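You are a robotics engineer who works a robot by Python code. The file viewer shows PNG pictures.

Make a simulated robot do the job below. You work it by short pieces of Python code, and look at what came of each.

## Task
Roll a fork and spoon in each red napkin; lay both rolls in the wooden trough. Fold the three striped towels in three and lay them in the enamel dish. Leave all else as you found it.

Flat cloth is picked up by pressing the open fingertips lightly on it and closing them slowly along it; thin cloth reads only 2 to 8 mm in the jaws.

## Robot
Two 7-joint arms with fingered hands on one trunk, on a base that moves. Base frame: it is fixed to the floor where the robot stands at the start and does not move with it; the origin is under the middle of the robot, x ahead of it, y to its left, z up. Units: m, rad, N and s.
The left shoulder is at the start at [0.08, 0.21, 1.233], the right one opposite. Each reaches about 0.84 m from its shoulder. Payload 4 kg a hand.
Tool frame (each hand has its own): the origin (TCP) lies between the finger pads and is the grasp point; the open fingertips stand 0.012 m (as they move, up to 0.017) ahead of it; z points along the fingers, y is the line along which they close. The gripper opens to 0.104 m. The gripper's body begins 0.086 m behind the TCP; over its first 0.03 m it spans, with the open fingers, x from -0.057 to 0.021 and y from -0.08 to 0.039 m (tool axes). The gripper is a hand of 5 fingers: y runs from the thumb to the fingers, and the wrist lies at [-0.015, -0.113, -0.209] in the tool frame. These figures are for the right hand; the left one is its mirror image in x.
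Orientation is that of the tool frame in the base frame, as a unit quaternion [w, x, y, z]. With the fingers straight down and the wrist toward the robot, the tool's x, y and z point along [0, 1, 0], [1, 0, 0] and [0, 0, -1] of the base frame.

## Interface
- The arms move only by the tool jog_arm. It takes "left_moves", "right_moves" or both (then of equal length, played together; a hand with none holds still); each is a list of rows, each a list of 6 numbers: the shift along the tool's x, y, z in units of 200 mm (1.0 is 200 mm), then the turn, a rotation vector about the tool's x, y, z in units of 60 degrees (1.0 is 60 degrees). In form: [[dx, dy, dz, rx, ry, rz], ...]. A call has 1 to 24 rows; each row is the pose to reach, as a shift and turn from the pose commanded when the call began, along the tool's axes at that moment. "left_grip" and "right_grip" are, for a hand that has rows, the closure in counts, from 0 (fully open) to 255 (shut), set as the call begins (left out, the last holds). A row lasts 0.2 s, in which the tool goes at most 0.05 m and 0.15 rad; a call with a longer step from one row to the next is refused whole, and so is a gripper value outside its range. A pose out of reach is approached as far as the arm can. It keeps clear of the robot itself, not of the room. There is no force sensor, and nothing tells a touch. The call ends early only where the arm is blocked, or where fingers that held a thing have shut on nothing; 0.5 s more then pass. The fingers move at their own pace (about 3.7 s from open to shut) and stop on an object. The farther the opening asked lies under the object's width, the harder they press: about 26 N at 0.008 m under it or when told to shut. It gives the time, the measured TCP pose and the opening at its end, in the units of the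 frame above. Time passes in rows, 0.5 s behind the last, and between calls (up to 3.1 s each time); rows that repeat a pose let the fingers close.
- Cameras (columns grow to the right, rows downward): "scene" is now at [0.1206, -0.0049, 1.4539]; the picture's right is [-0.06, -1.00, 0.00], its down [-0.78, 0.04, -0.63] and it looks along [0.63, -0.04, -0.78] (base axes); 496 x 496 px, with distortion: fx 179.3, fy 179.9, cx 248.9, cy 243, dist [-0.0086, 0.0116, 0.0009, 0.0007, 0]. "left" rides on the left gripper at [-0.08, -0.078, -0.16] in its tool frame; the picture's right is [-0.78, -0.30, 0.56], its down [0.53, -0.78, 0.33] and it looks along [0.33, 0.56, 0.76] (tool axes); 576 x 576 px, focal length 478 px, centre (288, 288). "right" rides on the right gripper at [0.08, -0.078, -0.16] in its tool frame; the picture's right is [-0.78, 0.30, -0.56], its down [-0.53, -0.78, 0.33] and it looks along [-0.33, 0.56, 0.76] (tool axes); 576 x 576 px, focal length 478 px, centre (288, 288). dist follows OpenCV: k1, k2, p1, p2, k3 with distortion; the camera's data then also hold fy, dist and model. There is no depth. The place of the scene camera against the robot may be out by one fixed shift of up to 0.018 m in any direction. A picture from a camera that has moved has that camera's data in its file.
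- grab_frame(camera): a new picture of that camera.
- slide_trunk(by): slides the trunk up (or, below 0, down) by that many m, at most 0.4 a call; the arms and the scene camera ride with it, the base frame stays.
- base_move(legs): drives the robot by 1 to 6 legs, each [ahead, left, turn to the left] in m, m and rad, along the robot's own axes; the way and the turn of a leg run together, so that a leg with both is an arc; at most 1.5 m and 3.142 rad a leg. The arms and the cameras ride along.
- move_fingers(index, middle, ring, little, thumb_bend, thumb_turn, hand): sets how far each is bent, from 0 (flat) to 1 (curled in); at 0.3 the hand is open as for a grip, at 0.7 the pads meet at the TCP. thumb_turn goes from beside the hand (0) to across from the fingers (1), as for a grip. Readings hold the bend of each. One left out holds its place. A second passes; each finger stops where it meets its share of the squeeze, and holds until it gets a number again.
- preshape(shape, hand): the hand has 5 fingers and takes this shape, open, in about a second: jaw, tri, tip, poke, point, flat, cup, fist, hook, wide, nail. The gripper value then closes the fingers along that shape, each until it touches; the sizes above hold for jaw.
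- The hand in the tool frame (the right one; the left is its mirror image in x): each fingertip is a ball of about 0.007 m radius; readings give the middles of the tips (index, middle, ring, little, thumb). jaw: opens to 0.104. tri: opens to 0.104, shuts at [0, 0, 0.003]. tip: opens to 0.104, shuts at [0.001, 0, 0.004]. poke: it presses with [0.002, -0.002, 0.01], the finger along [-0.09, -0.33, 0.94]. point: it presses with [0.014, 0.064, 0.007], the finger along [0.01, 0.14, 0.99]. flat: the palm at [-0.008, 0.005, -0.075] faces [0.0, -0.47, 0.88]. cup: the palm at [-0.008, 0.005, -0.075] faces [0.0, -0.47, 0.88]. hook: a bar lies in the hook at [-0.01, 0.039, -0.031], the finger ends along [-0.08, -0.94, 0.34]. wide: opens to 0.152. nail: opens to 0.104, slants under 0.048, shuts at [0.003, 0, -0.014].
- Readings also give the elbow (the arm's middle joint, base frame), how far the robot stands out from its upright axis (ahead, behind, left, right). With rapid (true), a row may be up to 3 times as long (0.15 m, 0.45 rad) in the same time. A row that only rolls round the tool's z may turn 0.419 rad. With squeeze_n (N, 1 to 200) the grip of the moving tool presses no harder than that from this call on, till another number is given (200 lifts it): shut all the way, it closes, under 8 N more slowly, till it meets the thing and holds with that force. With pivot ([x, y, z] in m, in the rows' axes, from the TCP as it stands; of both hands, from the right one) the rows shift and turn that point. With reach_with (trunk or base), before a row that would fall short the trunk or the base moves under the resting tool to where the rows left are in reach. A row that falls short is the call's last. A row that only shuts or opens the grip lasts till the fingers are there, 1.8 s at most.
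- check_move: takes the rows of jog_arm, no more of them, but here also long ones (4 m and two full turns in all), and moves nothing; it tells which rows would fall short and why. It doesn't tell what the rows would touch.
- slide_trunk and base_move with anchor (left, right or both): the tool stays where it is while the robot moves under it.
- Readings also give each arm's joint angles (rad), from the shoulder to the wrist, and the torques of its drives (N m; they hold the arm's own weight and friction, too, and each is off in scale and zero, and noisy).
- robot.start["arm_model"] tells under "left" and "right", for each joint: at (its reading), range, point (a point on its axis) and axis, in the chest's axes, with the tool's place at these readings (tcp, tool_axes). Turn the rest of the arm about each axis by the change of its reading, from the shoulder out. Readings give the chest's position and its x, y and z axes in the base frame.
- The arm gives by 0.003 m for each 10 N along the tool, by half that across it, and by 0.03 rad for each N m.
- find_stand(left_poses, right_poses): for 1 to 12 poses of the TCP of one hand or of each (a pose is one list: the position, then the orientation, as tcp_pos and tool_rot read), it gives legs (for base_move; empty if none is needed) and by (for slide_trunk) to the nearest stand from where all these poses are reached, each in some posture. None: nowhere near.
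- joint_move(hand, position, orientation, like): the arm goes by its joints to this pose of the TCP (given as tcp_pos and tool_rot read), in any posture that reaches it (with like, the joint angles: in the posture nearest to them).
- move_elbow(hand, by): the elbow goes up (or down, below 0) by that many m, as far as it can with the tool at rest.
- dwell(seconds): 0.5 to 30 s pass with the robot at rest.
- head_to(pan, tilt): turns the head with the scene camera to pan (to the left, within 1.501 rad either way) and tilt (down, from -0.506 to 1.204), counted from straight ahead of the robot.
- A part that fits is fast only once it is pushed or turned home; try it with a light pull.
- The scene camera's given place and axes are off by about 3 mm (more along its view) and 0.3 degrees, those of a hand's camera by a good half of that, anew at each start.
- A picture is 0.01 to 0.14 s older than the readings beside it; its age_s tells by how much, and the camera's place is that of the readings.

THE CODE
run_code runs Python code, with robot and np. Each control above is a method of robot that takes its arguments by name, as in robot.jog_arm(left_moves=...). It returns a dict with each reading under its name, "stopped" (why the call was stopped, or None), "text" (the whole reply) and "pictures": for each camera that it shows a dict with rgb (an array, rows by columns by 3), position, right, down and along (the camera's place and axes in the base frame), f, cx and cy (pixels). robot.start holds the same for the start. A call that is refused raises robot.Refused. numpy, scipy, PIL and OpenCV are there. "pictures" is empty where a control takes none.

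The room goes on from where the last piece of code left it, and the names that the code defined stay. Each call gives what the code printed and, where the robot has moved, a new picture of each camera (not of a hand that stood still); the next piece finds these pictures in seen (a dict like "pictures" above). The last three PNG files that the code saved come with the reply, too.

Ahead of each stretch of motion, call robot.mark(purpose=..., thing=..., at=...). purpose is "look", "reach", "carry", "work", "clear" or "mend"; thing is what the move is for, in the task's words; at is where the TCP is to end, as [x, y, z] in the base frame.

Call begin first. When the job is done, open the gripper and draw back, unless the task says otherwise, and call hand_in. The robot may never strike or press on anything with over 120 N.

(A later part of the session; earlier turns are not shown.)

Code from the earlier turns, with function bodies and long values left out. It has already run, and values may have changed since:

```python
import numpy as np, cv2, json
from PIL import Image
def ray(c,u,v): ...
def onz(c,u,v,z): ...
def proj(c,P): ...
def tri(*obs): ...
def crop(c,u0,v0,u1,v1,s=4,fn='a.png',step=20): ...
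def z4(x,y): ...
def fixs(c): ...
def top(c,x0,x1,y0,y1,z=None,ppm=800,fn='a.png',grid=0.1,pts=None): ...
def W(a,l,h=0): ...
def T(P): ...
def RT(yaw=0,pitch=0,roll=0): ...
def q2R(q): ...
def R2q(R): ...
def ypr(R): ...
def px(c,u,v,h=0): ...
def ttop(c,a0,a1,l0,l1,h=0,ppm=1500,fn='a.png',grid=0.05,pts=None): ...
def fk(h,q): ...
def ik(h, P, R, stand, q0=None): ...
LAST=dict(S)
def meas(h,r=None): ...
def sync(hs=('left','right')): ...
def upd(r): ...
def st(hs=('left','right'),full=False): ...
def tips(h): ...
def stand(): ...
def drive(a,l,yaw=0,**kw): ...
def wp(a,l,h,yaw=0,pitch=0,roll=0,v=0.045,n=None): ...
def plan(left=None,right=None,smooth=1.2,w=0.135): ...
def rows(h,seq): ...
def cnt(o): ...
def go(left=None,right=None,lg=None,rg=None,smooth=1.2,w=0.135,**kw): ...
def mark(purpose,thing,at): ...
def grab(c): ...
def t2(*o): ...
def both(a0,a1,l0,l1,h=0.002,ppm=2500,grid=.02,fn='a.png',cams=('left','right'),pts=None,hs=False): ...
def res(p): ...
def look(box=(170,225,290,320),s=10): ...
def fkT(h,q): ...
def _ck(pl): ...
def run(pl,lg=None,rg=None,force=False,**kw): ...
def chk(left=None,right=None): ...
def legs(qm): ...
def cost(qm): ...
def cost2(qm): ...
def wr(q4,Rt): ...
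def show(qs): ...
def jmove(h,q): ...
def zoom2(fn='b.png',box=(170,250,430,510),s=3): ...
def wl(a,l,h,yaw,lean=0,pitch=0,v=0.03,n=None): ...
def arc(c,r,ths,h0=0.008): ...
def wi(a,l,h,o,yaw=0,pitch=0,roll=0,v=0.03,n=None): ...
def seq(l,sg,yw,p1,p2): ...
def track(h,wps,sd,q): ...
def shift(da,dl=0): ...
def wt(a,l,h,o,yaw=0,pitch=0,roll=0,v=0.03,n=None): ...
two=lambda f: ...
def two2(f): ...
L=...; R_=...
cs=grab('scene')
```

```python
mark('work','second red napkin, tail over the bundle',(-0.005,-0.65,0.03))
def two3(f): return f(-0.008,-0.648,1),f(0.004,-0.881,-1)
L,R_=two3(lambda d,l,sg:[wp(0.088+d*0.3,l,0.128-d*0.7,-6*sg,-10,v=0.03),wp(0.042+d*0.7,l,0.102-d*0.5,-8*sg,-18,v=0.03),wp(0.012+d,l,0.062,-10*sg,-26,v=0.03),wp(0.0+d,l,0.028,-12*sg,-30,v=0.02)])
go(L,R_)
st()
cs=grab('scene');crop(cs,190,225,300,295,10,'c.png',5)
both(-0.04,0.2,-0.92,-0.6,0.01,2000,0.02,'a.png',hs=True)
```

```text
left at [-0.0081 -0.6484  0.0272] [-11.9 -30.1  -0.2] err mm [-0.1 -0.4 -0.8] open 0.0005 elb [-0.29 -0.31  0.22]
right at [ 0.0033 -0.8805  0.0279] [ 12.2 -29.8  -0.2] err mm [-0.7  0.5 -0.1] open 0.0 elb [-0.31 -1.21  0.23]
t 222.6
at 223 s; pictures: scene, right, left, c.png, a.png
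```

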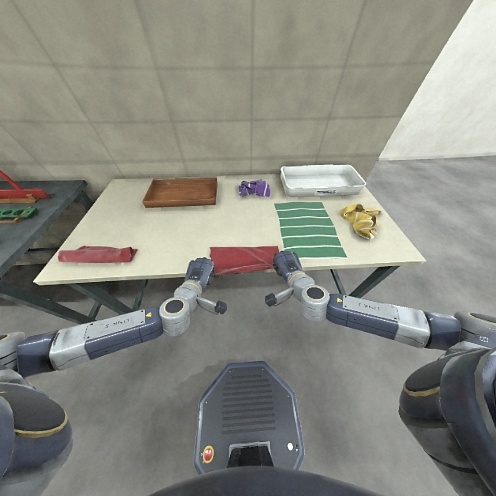

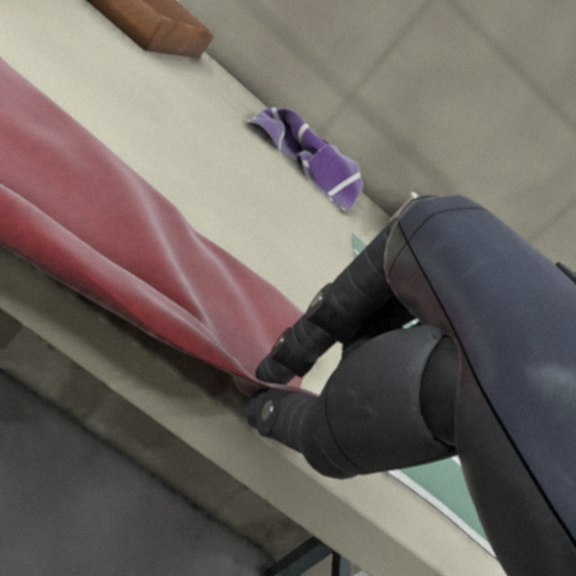

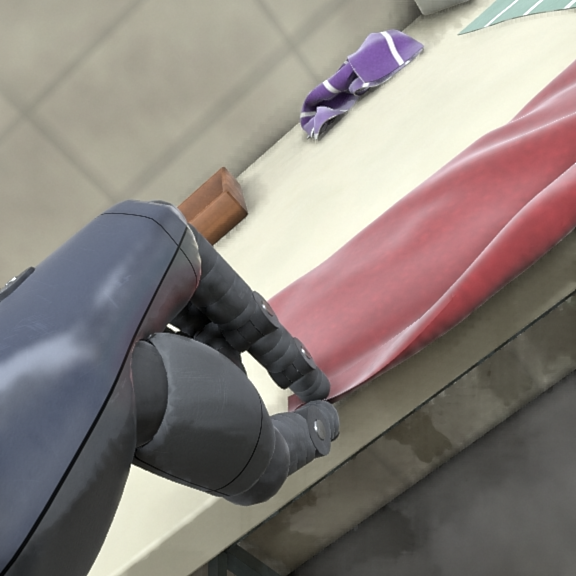

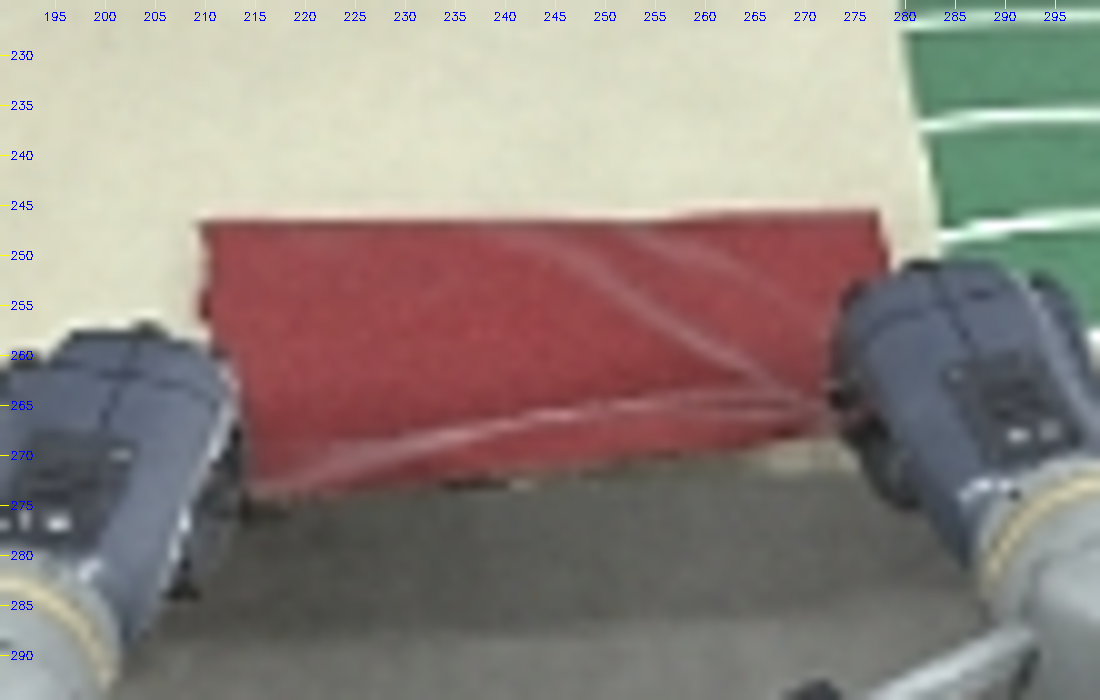

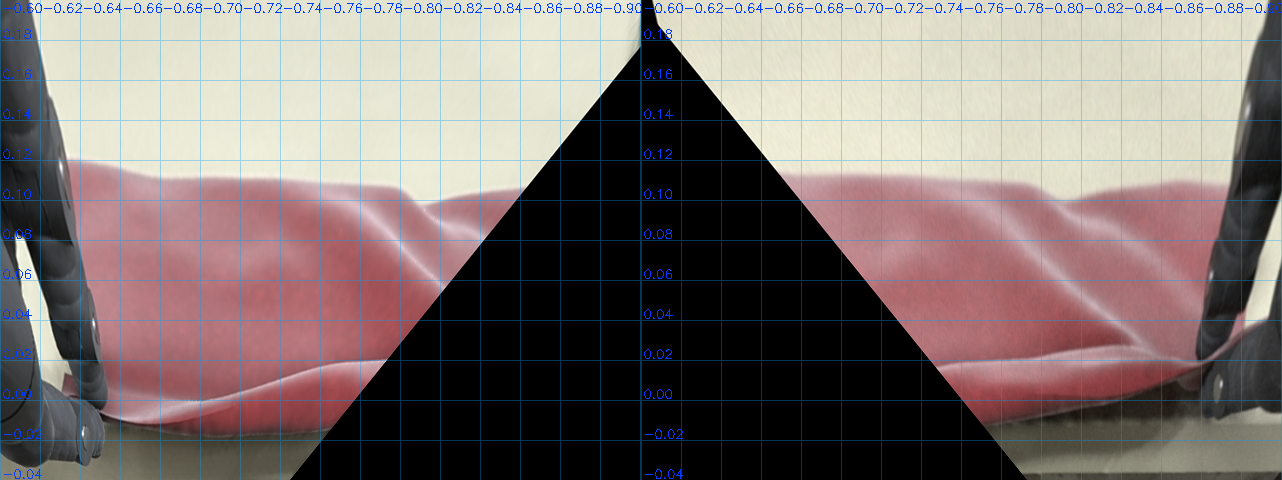

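```python
mark('clear','second red napkin',(0.03,-0.645,0.07))
iL=tips('left')[0];iR=tips('right')[0];print(iL,iR)
L,R_=two3(lambda d,l,sg:[wi(0.004+d,l-0.002*sg,0.020,0.012,-12*sg,-30,n=2),wi(0.0+d,l,0.021,0.028,-12*sg,-30,n=3),wi(-0.012+d,l+0.004*sg,0.04,0.04,-12*sg,-25,n=2.5),wp(0.0,l+0.004*sg,0.07,-8*sg,-12,v=0.03),wp(0.06,l,0.075,-3*sg,-0.8,v=0.03)])
go(L,R_,lg=0.066,rg=0.066)
st()
cs=grab('scene');crop(cs,190,225,300,295,10,'c.png',5)
both(-0.04,0.2,-0.92,-0.6,0.008,2000,0.02,'a.png',hs=True)
```

```text
[-0.0112 -0.651   0.0233] [ 0.0051 -0.8784  0.0264]
left at [ 0.0607 -0.6482  0.074 ] [-3.1 -1.1 -0.1] err mm [ 0.7 -0.2 -1. ] open 0.068 elb [-0.18 -0.35  0.3 ]
right at [ 0.0597 -0.8811  0.0739] [ 2.8 -0.7  0.1] err mm [-0.3 -0.1 -1.1] open 0.067 elb [-0.19 -1.17  0.33]
t 226.5
at 227 s; pictures: scene, right, left, c.png, a.png
```

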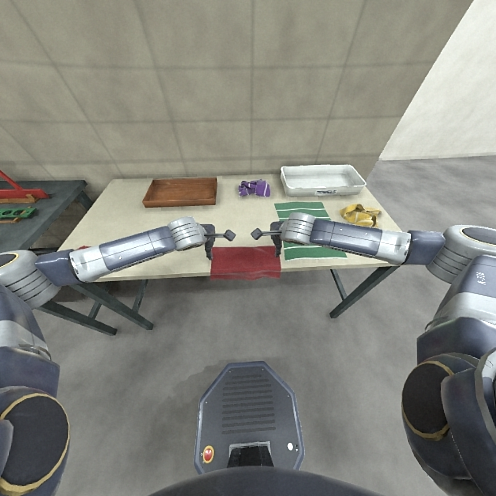

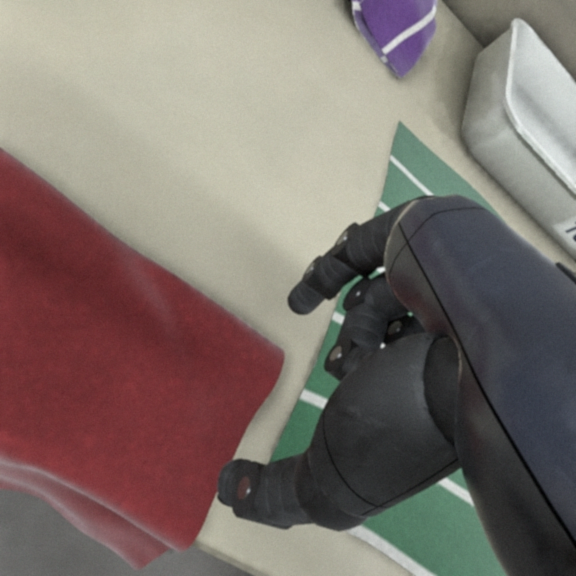

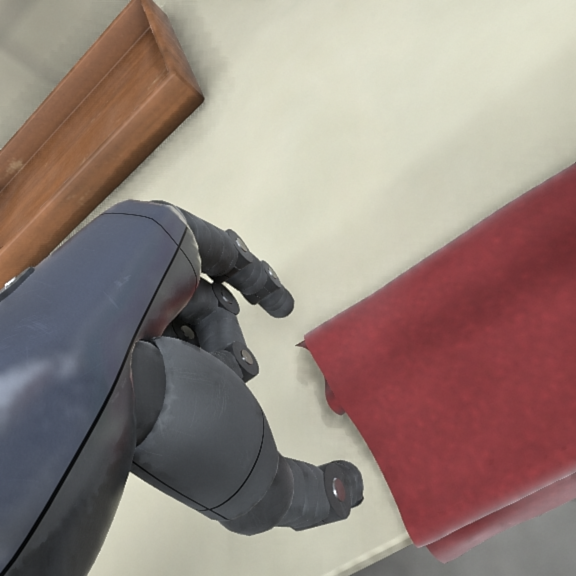

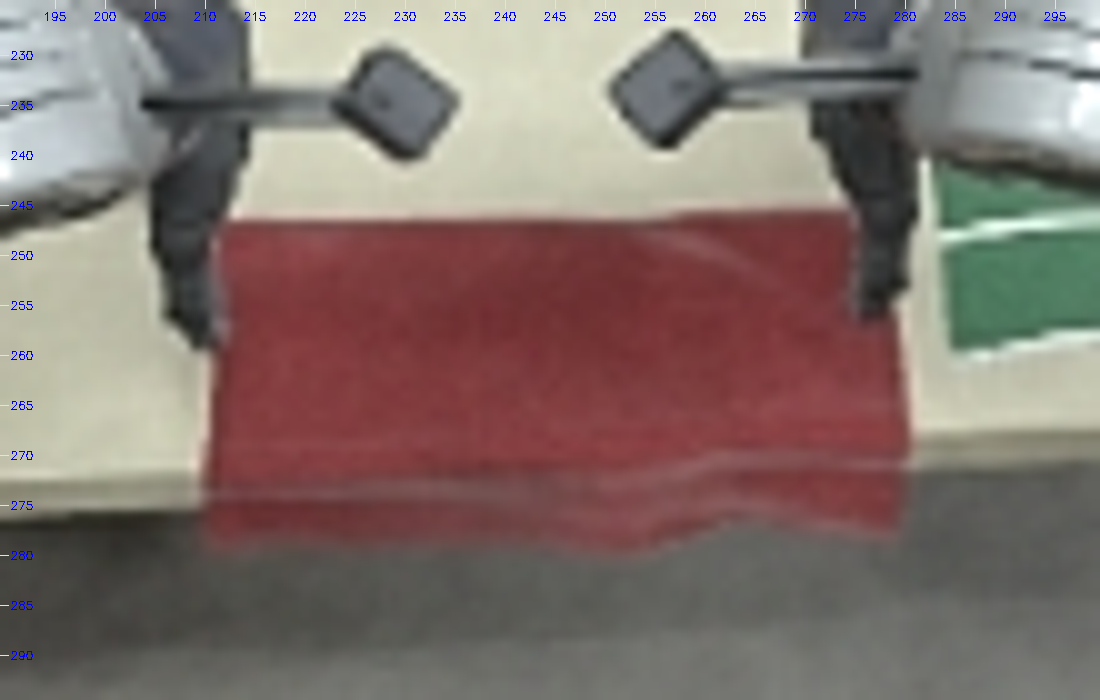

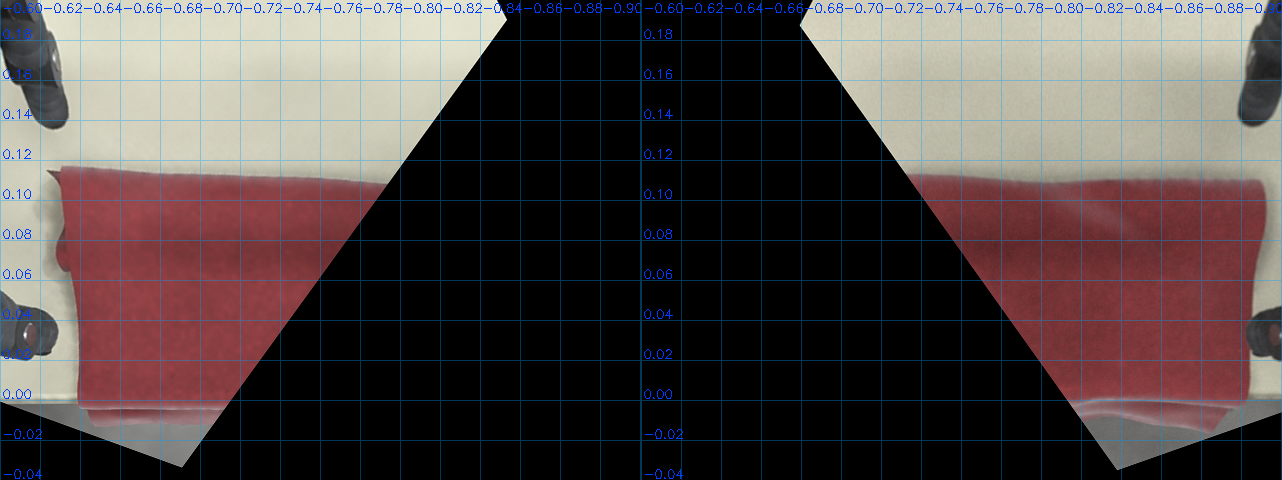

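```python
sync()
def two4(f): return f(0.089,-0.650,1),f(0.085,-0.884,-1)
L,R_=two4(lambda a,l,sg:[wp(a,l,0.04,0,-0.8),wp(a,l,0.0095,0,-0.8),wp(0.10,l,0.07,0,12),wp(0.145,l,0.125,0,25),wp(0.135,l,0.10,0,28),wp(0.10,l,0.055,0,38),wp(0.065,l,0.019,0,46)])
chk(L,R_)
for i in (3,4,5,6):
    print(ik('left',L[i]['p'],L[i]['R'],stand(),LAST['left_joint angles']))
print(np.array(LAST['right_fingertips']))
```

```text
10 rows: every row is in reach
(array([ 0.2183,  1.4406, -1.3575,  0.7923,  1.2193, -1.4526,  0.5564]), np.float64(0.00019571367167670192))
(array([ 0.2064,  1.3985, -1.3642,  0.7631,  1.2236, -1.4535,  0.5408]), np.float64(0.0002059664166106415))
(array([ 0.1628,  1.3176, -1.3546,  0.664 ,  1.2557, -1.5187,  0.4845]), np.float64(0.00024510261205960225))
(array([ 0.139 ,  1.2433, -1.3513,  0.6076,  1.2765, -1.5667,  0.4541]), np.float64(0.0002720534315733453))
[[ 0.0004  0.0407  0.0045]
 [-0.0094 -0.0036 -0.0475]
 [-0.0247 -0.0068 -0.0548]
 [-0.0369 -0.0081 -0.0621]
 [ 0.0003 -0.0411  0.0028]]
at 227 s; pictures: scene
```

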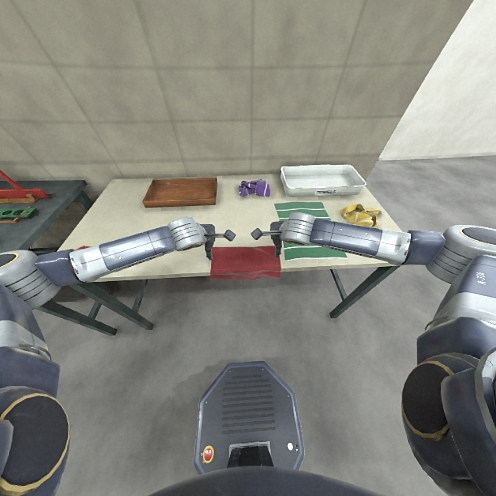

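```python
mark('reach','second napkin roll, both ends',(0.089,-0.65,0.0095))
L,R_=two4(lambda a,l,sg:[wp(a,l,0.04,0,-0.8,v=0.03),wp(a,l,0.018,0,-0.8,v=0.018),wp(a,l,0.0095,0,-0.8,v=0.008)])
go(L,R_)
L,R_=two4(lambda a,l,sg:[wp(a,l,0.0095,0,-0.8,n=12)])
go(L,R_,lg=0,rg=0,smooth=0.01,squeeze_n=10)
st()
mark('work','second napkin roll, last turn',(0.145,-0.65,0.125))
L,R_=two4(lambda a,l,sg:[wp(a+0.002,l,0.025,0,2,v=0.012),wp(0.105,l,0.07,0,12,v=0.025),wp(0.145,l,0.125,0,25,v=0.025)])
go(L,R_)
st()
cs=grab('scene');crop(cs,190,195,300,285,10,'c.png',5)
Image.fromarray(np.hstack([grab('left')['rgb'],grab('right')['rgb']])).save('b.png')
```

```text
left at [ 0.0885 -0.6506  0.0116] [-0.1 -0.7 -0.1] err mm [-0.5 -0.6  2.1] open 0.0013 elb [-0.17 -0.38  0.27]
right at [ 0.085  -0.883   0.0115] [ 0.3 -0.9  0.2] err mm [0. 1. 2.] open 0.0 elb [-0.18 -1.15  0.29]
t 233.7
left at [ 0.1452 -0.6502  0.1257] [ 0.3 24.9  0. ] err mm [ 0.2 -0.2  0.7] open 0.001 elb [-0.11 -0.45  0.35]
right at [ 0.1459 -0.8831  0.1255] [ 0.3 24.8  0.1] err mm [0.9 0.9 0.5] open 0.0 elb [-0.12 -1.07  0.37]
t 235.9
at 237 s; pictures: scene, right, left, c.png, b.png
```

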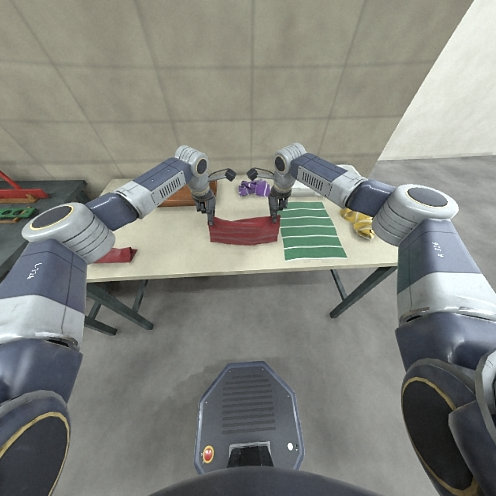

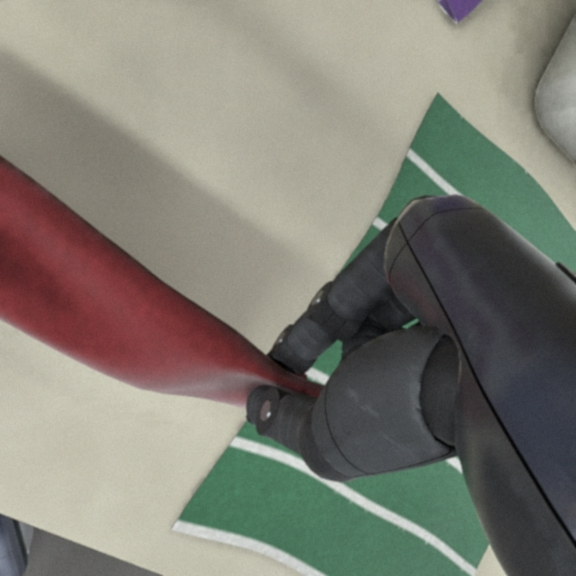

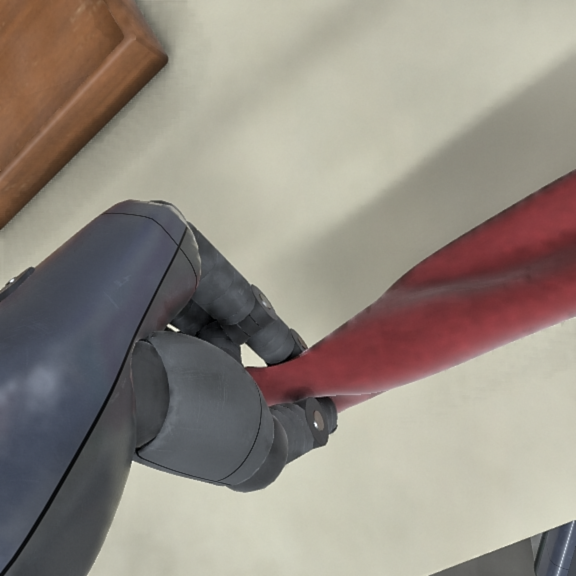

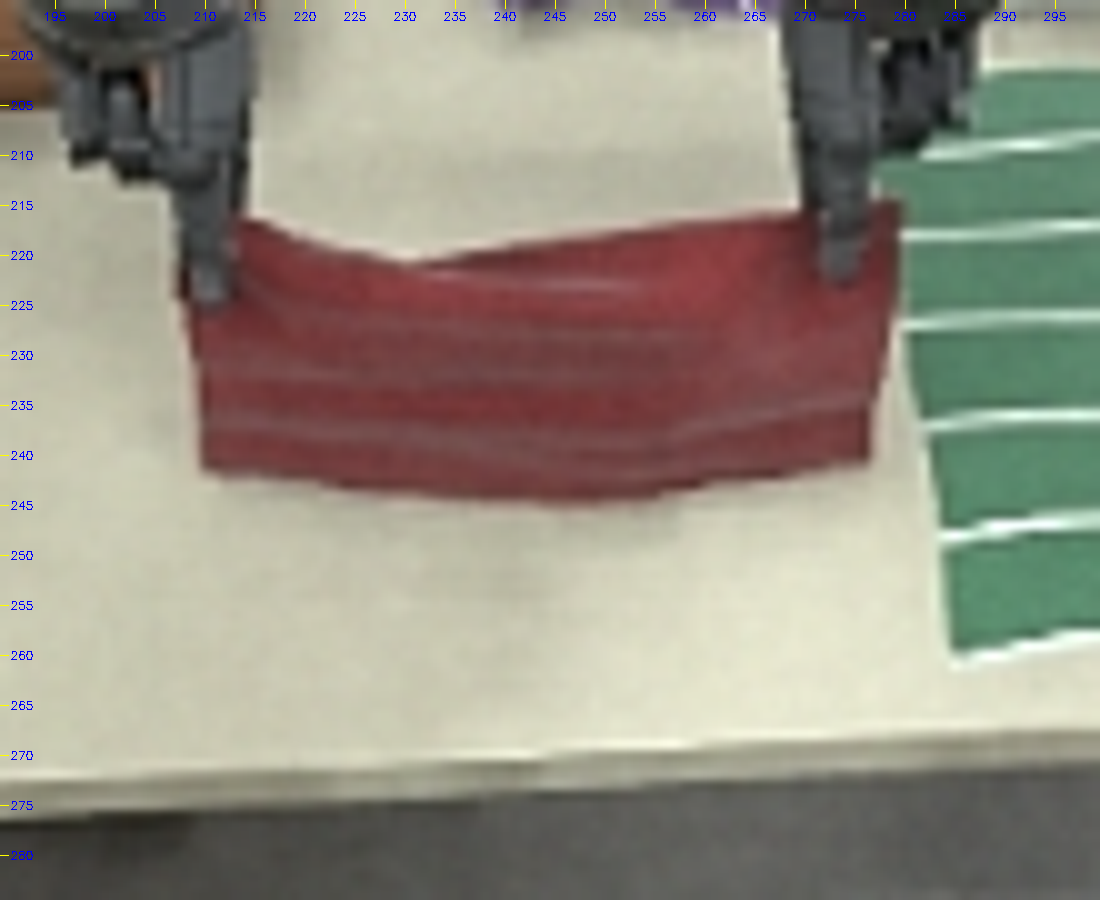

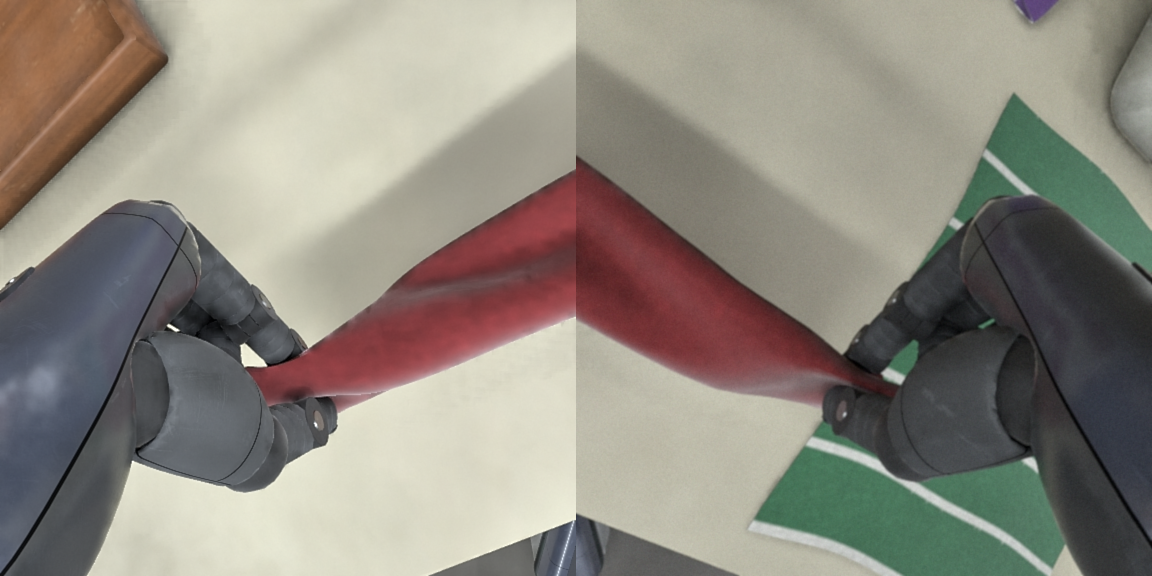

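```python
for h in (0,0.01,0.02,0.03,0.04,0.05): print(h,px(cs,210,241.5,h),px(cs,246,245,h),px(cs,276,240.5,h))
```

```text
0 [ 0.152  -0.6238  0.    ] [ 0.1244 -0.7779  0.    ] [ 0.1419 -0.9086  0.    ]
0.01 [ 0.1437 -0.6261  0.01  ] [ 0.1166 -0.7777  0.01  ] [ 0.1338 -0.9062  0.01  ]
0.02 [ 0.1354 -0.6285  0.02  ] [ 0.1087 -0.7774  0.02  ] [ 0.1257 -0.9037  0.02  ]
0.03 [ 0.1271 -0.6308  0.03  ] [ 0.1009 -0.7772  0.03  ] [ 0.1176 -0.9013  0.03  ]
0.04 [ 0.1189 -0.6332  0.04  ] [ 0.0931 -0.777   0.04  ] [ 0.1094 -0.8989  0.04  ]
0.05 [ 0.1106 -0.6355  0.05  ] [ 0.0853 -0.7767  0.05  ] [ 0.1013 -0.8965  0.05  ]
at 237 s; pictures: none, as the robot has not moved
```

```python
mark('work','second napkin roll, last turn',(0.063,-0.65,0.019))
L,R_=two4(lambda a,l,sg:[wp(0.143,l,0.103,0,26,v=0.02),wp(0.120,l,0.075,0,31,v=0.02),wp(0.090,l,0.045,0,39,v=0.02),wp(0.063,l,0.021,0,46,v=0.015)])
go(L,R_)
st()
cs=grab('scene');crop(cs,190,215,300,285,10,'c.png',5)
both(-0.02,0.2,-0.93,-0.6,0.008,2000,0.02,'a.png',hs=True)
```

```text
left at [ 0.0628 -0.6501  0.0216] [ 0.1 46.1 -0.2] err mm [-0.2 -0.1  0.6] open 0.001 elb [-0.12 -0.47  0.29]
right at [ 0.0633 -0.8841  0.021 ] [ 0.1 45.9  0. ] err mm [ 0.3 -0.1  0. ] open 0.0 elb [-0.12 -1.05  0.31]
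t 239.7
at 240 s; pictures: scene, right, left, c.png, a.png
```

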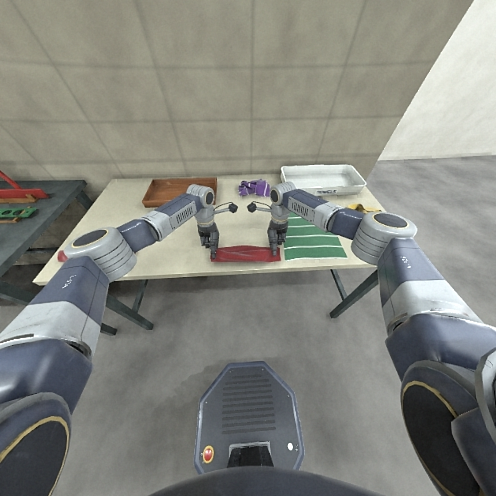

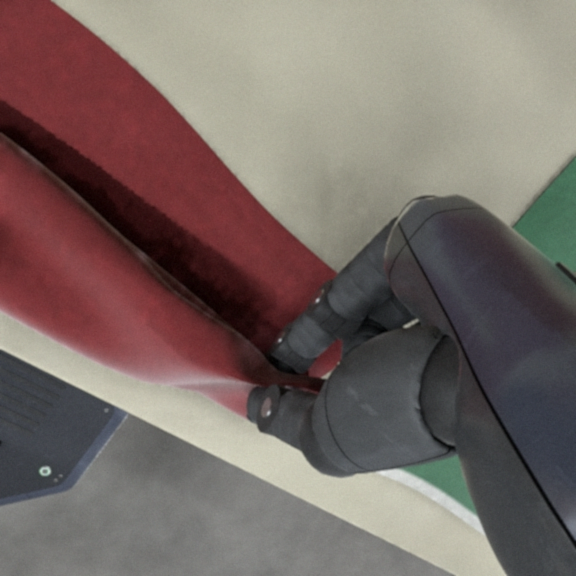

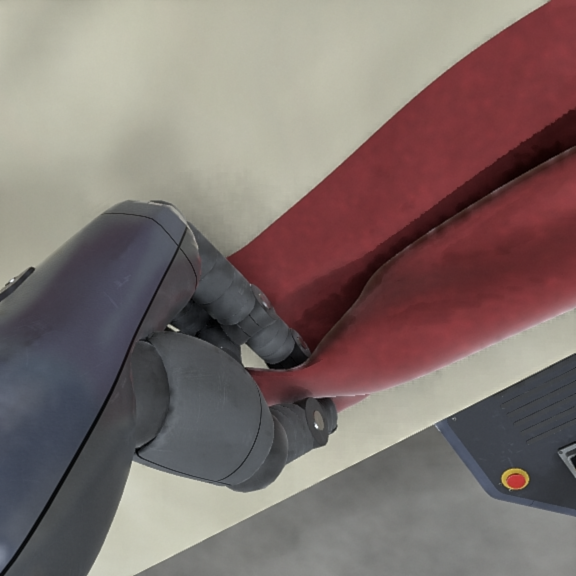

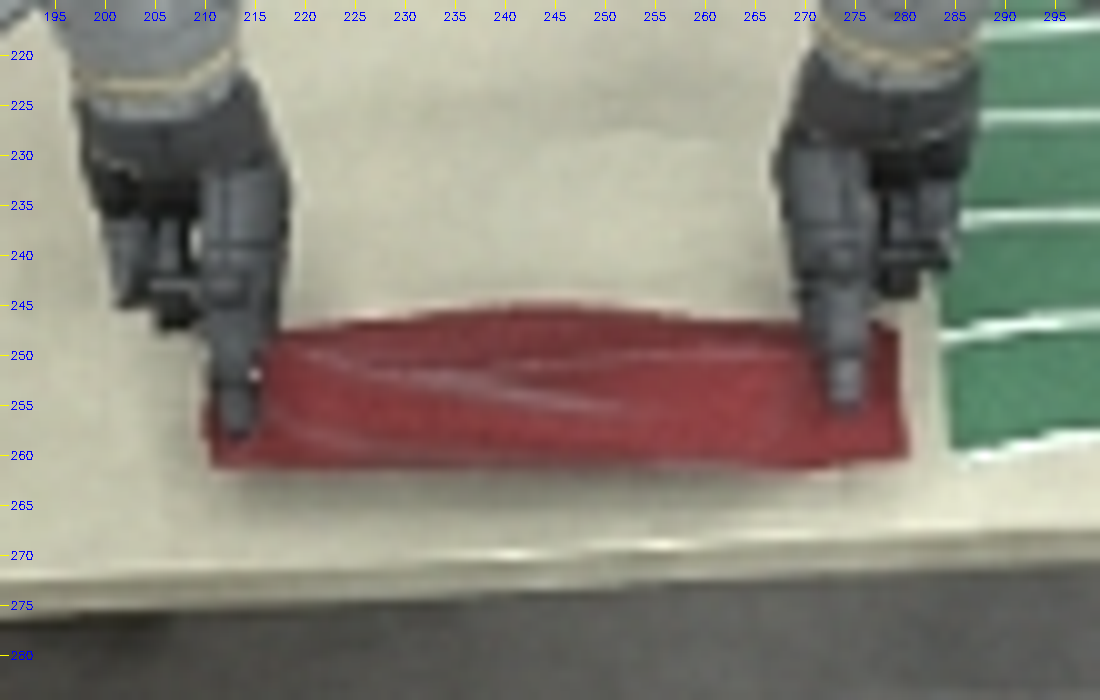

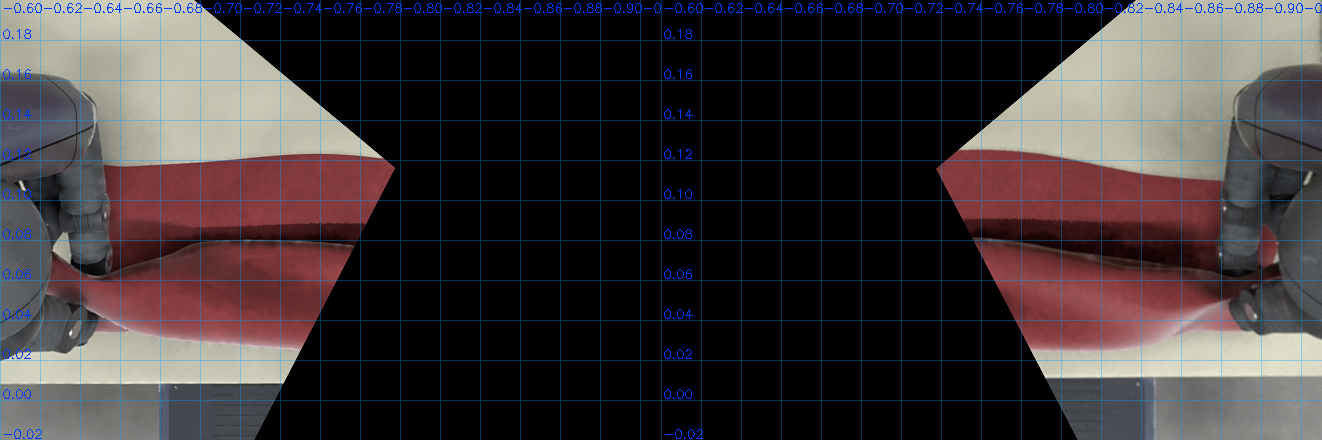

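```python
L,R_=two4(lambda a,l,sg:[wp(0.075,l,0.024,0,46,v=0.01),wp(0.090,l,0.022,0,44,v=0.01)])
chk(L,R_)
go(L,R_,smooth=0.8)
st()
cs=grab('scene');crop(cs,190,215,300,285,10,'c.png',5)
both(-0.02,0.2,-0.93,-0.6,0.008,2000,0.02,'a.png',hs=True)
```

```text
4 rows: every row is in reach
left at [ 0.0895 -0.6503  0.0226] [ 0.3 44.1  0.2] err mm [-0.5 -0.3  0.6] open 0.001 elb [-0.11 -0.5   0.3 ]
right at [ 0.0906 -0.8842  0.0224] [-0.  43.8 -0.3] err mm [ 0.6 -0.2  0.4] open 0.0 elb [-0.11 -1.03  0.31]
t 241.0
at 241 s; pictures: scene, right, left, c.png, a.png
```

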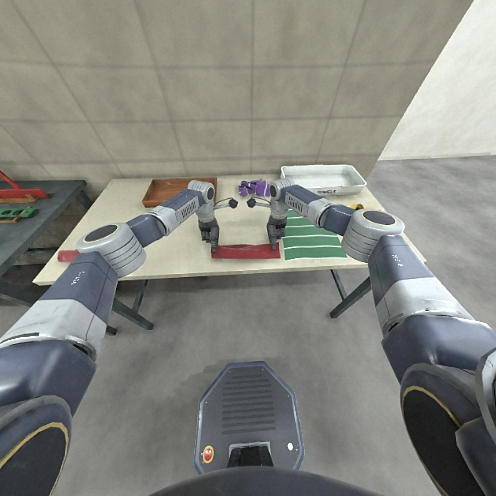

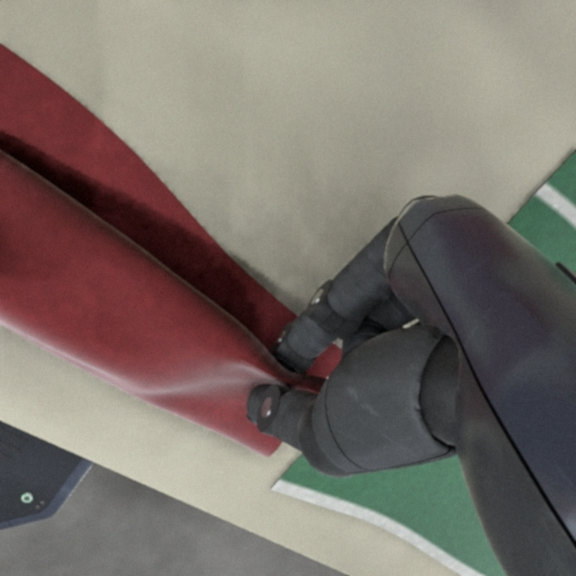

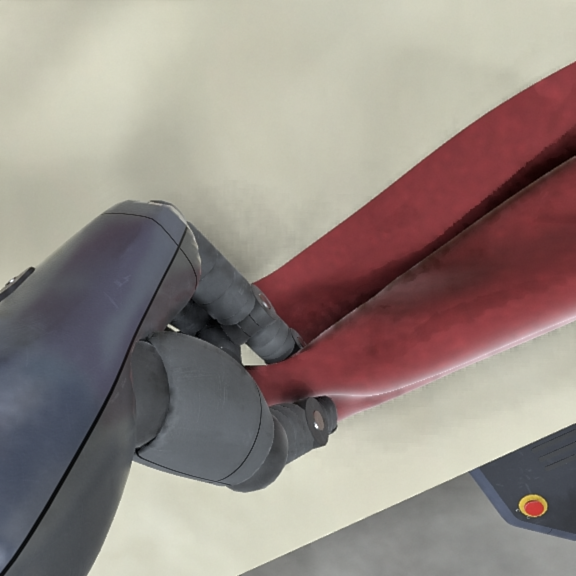

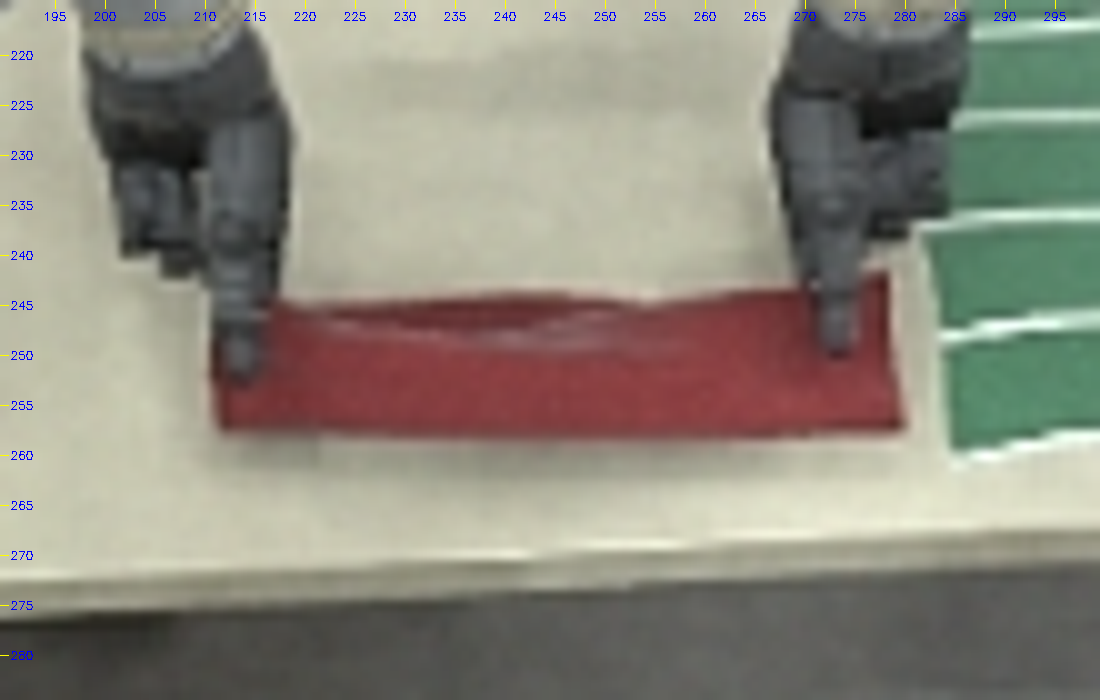

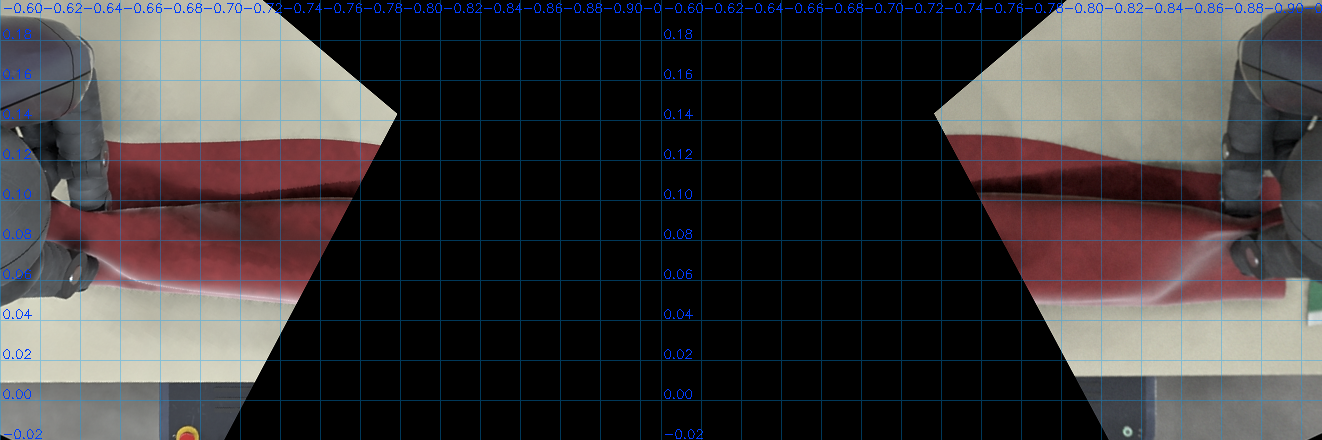

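```python
print(tips('left')[[0,4]],tips('right')[[0,4]])
L,R_=two4(lambda a,l,sg:[wt(0.087,l,0.0235,0.008,0,30,n=2.2),wt(0.093,l,0.020,0.022,0,14,n=2.5),wt(0.098,l,0.0175,0.038,0,4,n=3),wt(0.098,l,0.034,0.048,0,0,n=2),wp(0.092,l,0.05,0,-0.8,n=3)])
go(L,R_,lg=0.066,rg=0.066,smooth=0.7)
st()
cs=grab('scene');crop(cs,190,215,300,285,10,'c.png',5)
both(-0.02,0.2,-0.93,-0.6,0.008,2000,0.02,'a.png',hs=True)
```

```text
[[ 0.0881 -0.652   0.0197]
 [ 0.0765 -0.6501  0.0307]] [[ 0.0901 -0.882   0.0176]
 [ 0.0809 -0.8841  0.0279]]
left at [ 0.0914 -0.6495  0.0506] [ 0.2 -0.7 -0.1] err mm [-0.6  0.5  0.6] open 0.0683 elb [-0.17 -0.37  0.3 ]
right at [ 0.0917 -0.8842  0.0504] [ 0.1 -1.  -0.2] err mm [-0.3 -0.2  0.4] open 0.0658 elb [-0.17 -1.15  0.32]
t 244.3
at 244 s; pictures: scene, right, left, c.png, a.png
```

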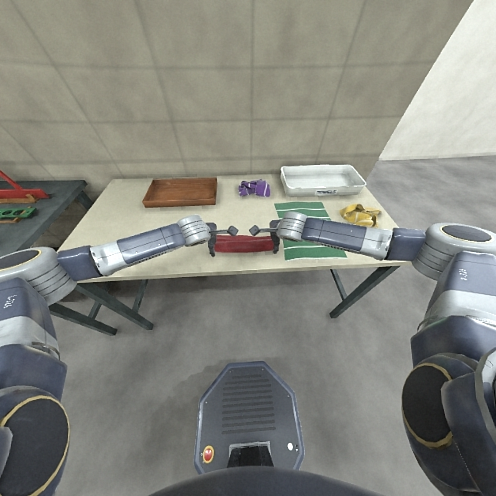

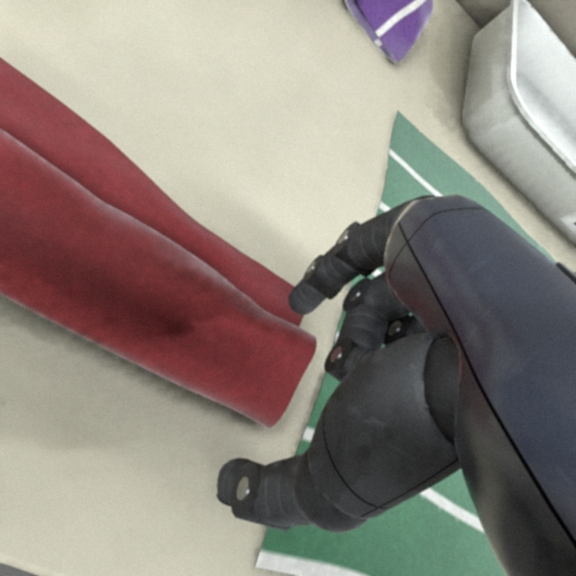

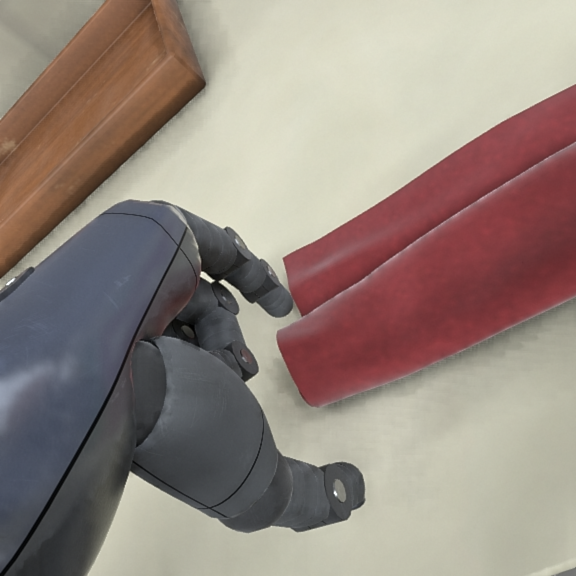

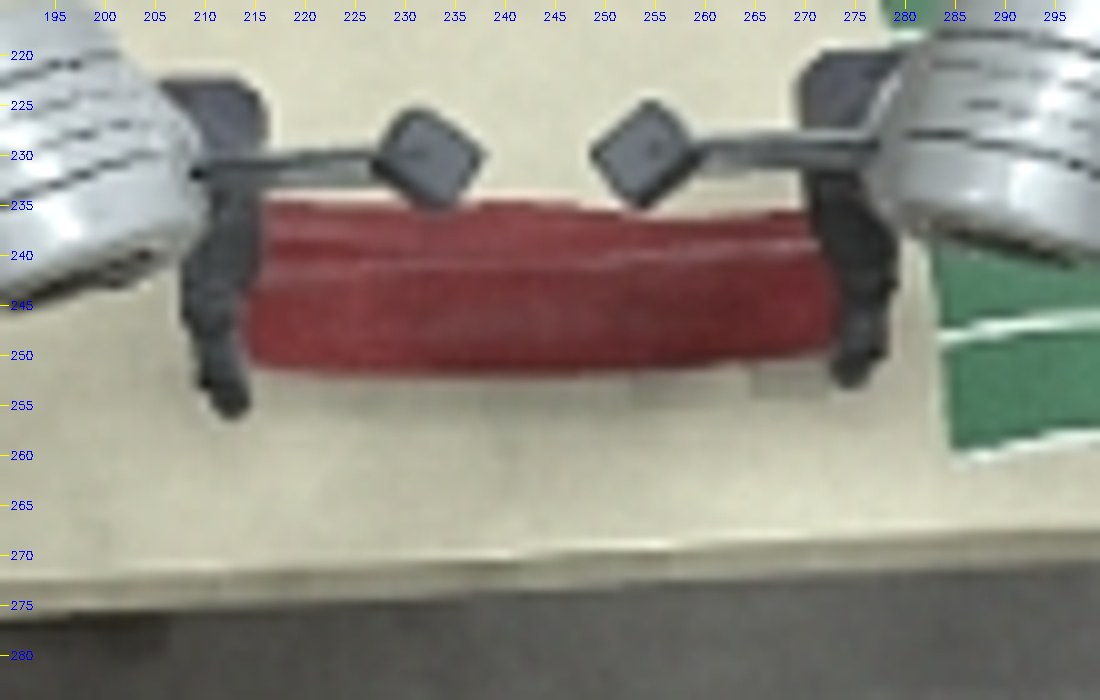

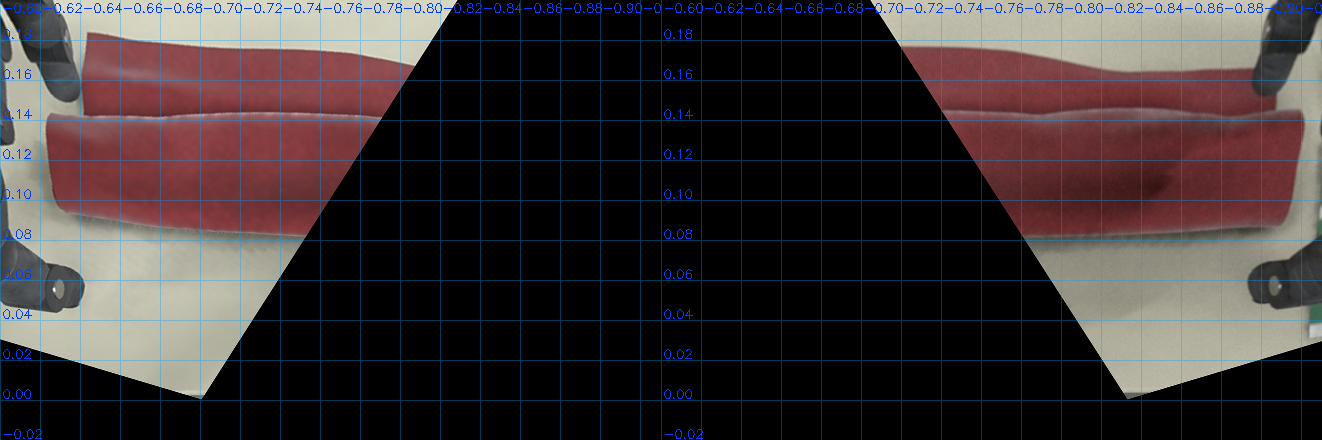

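```python
sync()
mark('reach','second napkin roll, near fold at both ends',(0.091,-0.651,0.009))
def two5(f): return f(0.0915,-0.651,1),f(0.0865,-0.895,-1)
L,R_=two5(lambda a,l,sg:[wp(a,l,0.045,0,-0.8,n=4),wp(a,l,0.028,0,-0.8,n=2.5),wp(a,l,0.009,0,-0.8,v=0.008)])
go(L,R_,lg=0.03,rg=0.03)
st();print(tips('left')[[0,4]],tips('right')[[0,4]])
both(0.02,0.22,-0.93,-0.6,0.008,2000,0.02,'a.png',hs=True)
```

```text
left at [ 0.0914 -0.6519  0.0118] [ 0.1 -1.1  0.2] err mm [-0.1 -0.9  2.8] open 0.03 elb [-0.17 -0.38  0.28]
right at [ 0.0869 -0.8945  0.0116] [ 0.2 -1.   0.3] err mm [0.4 0.5 2.6] open 0.0307 elb [-0.18 -1.16  0.3 ]
t 246.9
[[ 0.1127 -0.6516  0.0076]
 [ 0.0682 -0.6518  0.0083]] [[ 0.1087 -0.8942  0.0081]
 [ 0.0635 -0.8943  0.008 ]]
at 247 s; pictures: scene, right, left, a.png
```

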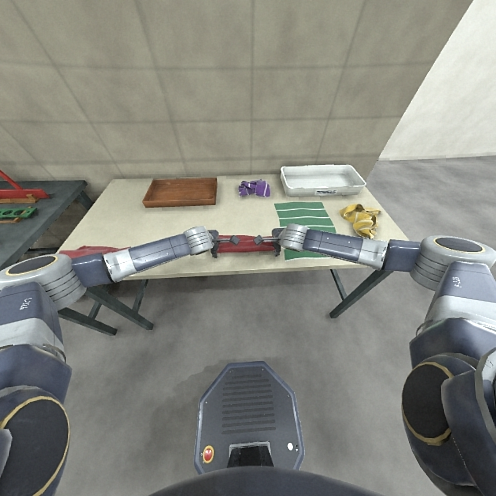

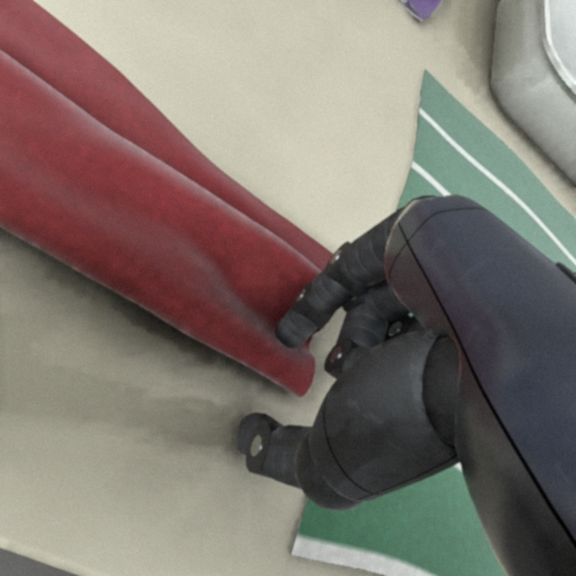

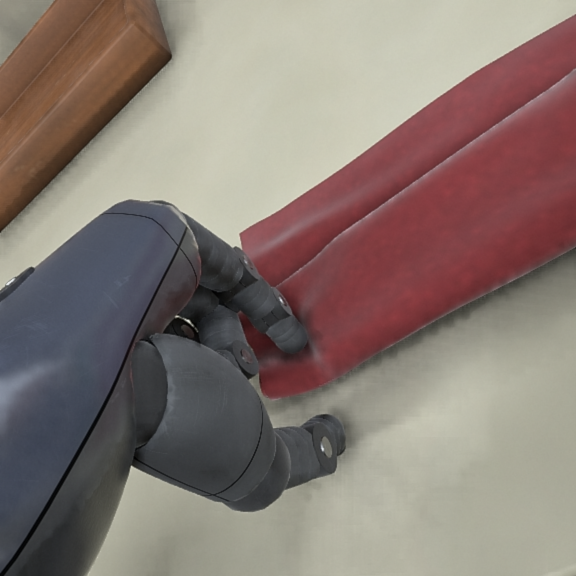

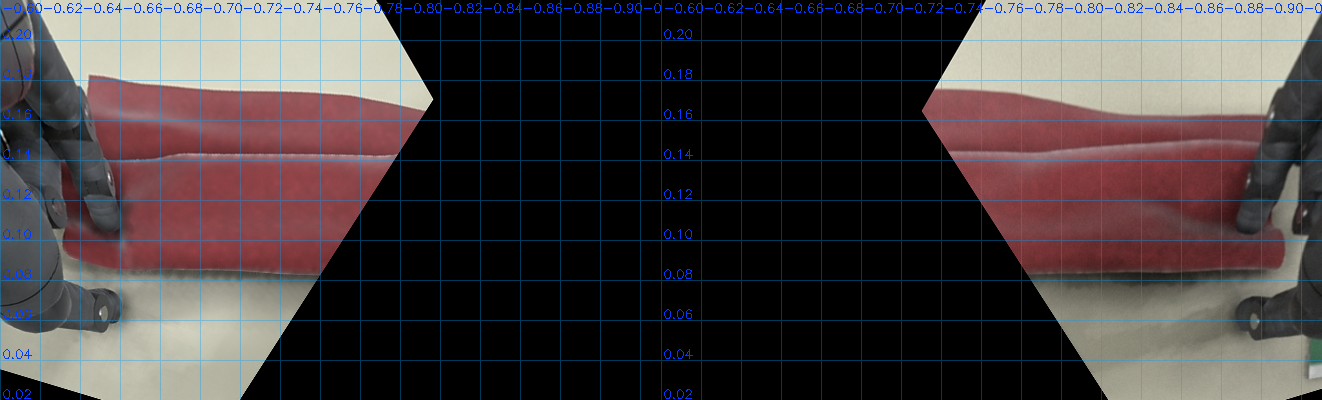

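```python
L,R_=two5(lambda a,l,sg:[wp(a,l,0.009,0,-0.8,n=7)])
go(L,R_,lg=0,rg=0,smooth=0.01,squeeze_n=10)
st()
mark('carry','second napkin roll',(0.12,-0.65,0.07))
L,R_=two5(lambda a,l,sg:[wp(a+0.004,l,0.025,0,2,v=0.012),wp(0.115,l+0.001*sg,0.065,0,8,v=0.02)])
go(L,R_)
st()
cs=grab('scene');crop(cs,190,205,300,275,10,'c.png',5)
Image.fromarray(np.hstack([grab('left')['rgb'],grab('right')['rgb']])).save('b.png')
```

```text
left at [ 0.0913 -0.6521  0.0104] [ 0.1 -0.9  0.4] err mm [-0.2 -1.1  1.4] open 0.0 elb [-0.17 -0.38  0.28]
right at [ 0.087  -0.8939  0.0118] [ 0.2 -1.   0.4] err mm [0.5 1.1 2.8] open 0.0 elb [-0.18 -1.16  0.3 ]
t 250.4
left at [ 0.1153 -0.6499  0.0648] [-0.3  7.9  0.4] err mm [ 0.3  0.1 -0.2] open 0.0 elb [-0.15 -0.39  0.32]
right at [ 0.1151 -0.8953  0.0653] [0.2 7.9 0.1] err mm [0.1 0.7 0.3] open 0.0 elb [-0.16 -1.14  0.34]
t 252.8
at 255 s; pictures: scene, right, left, c.png, b.png
```

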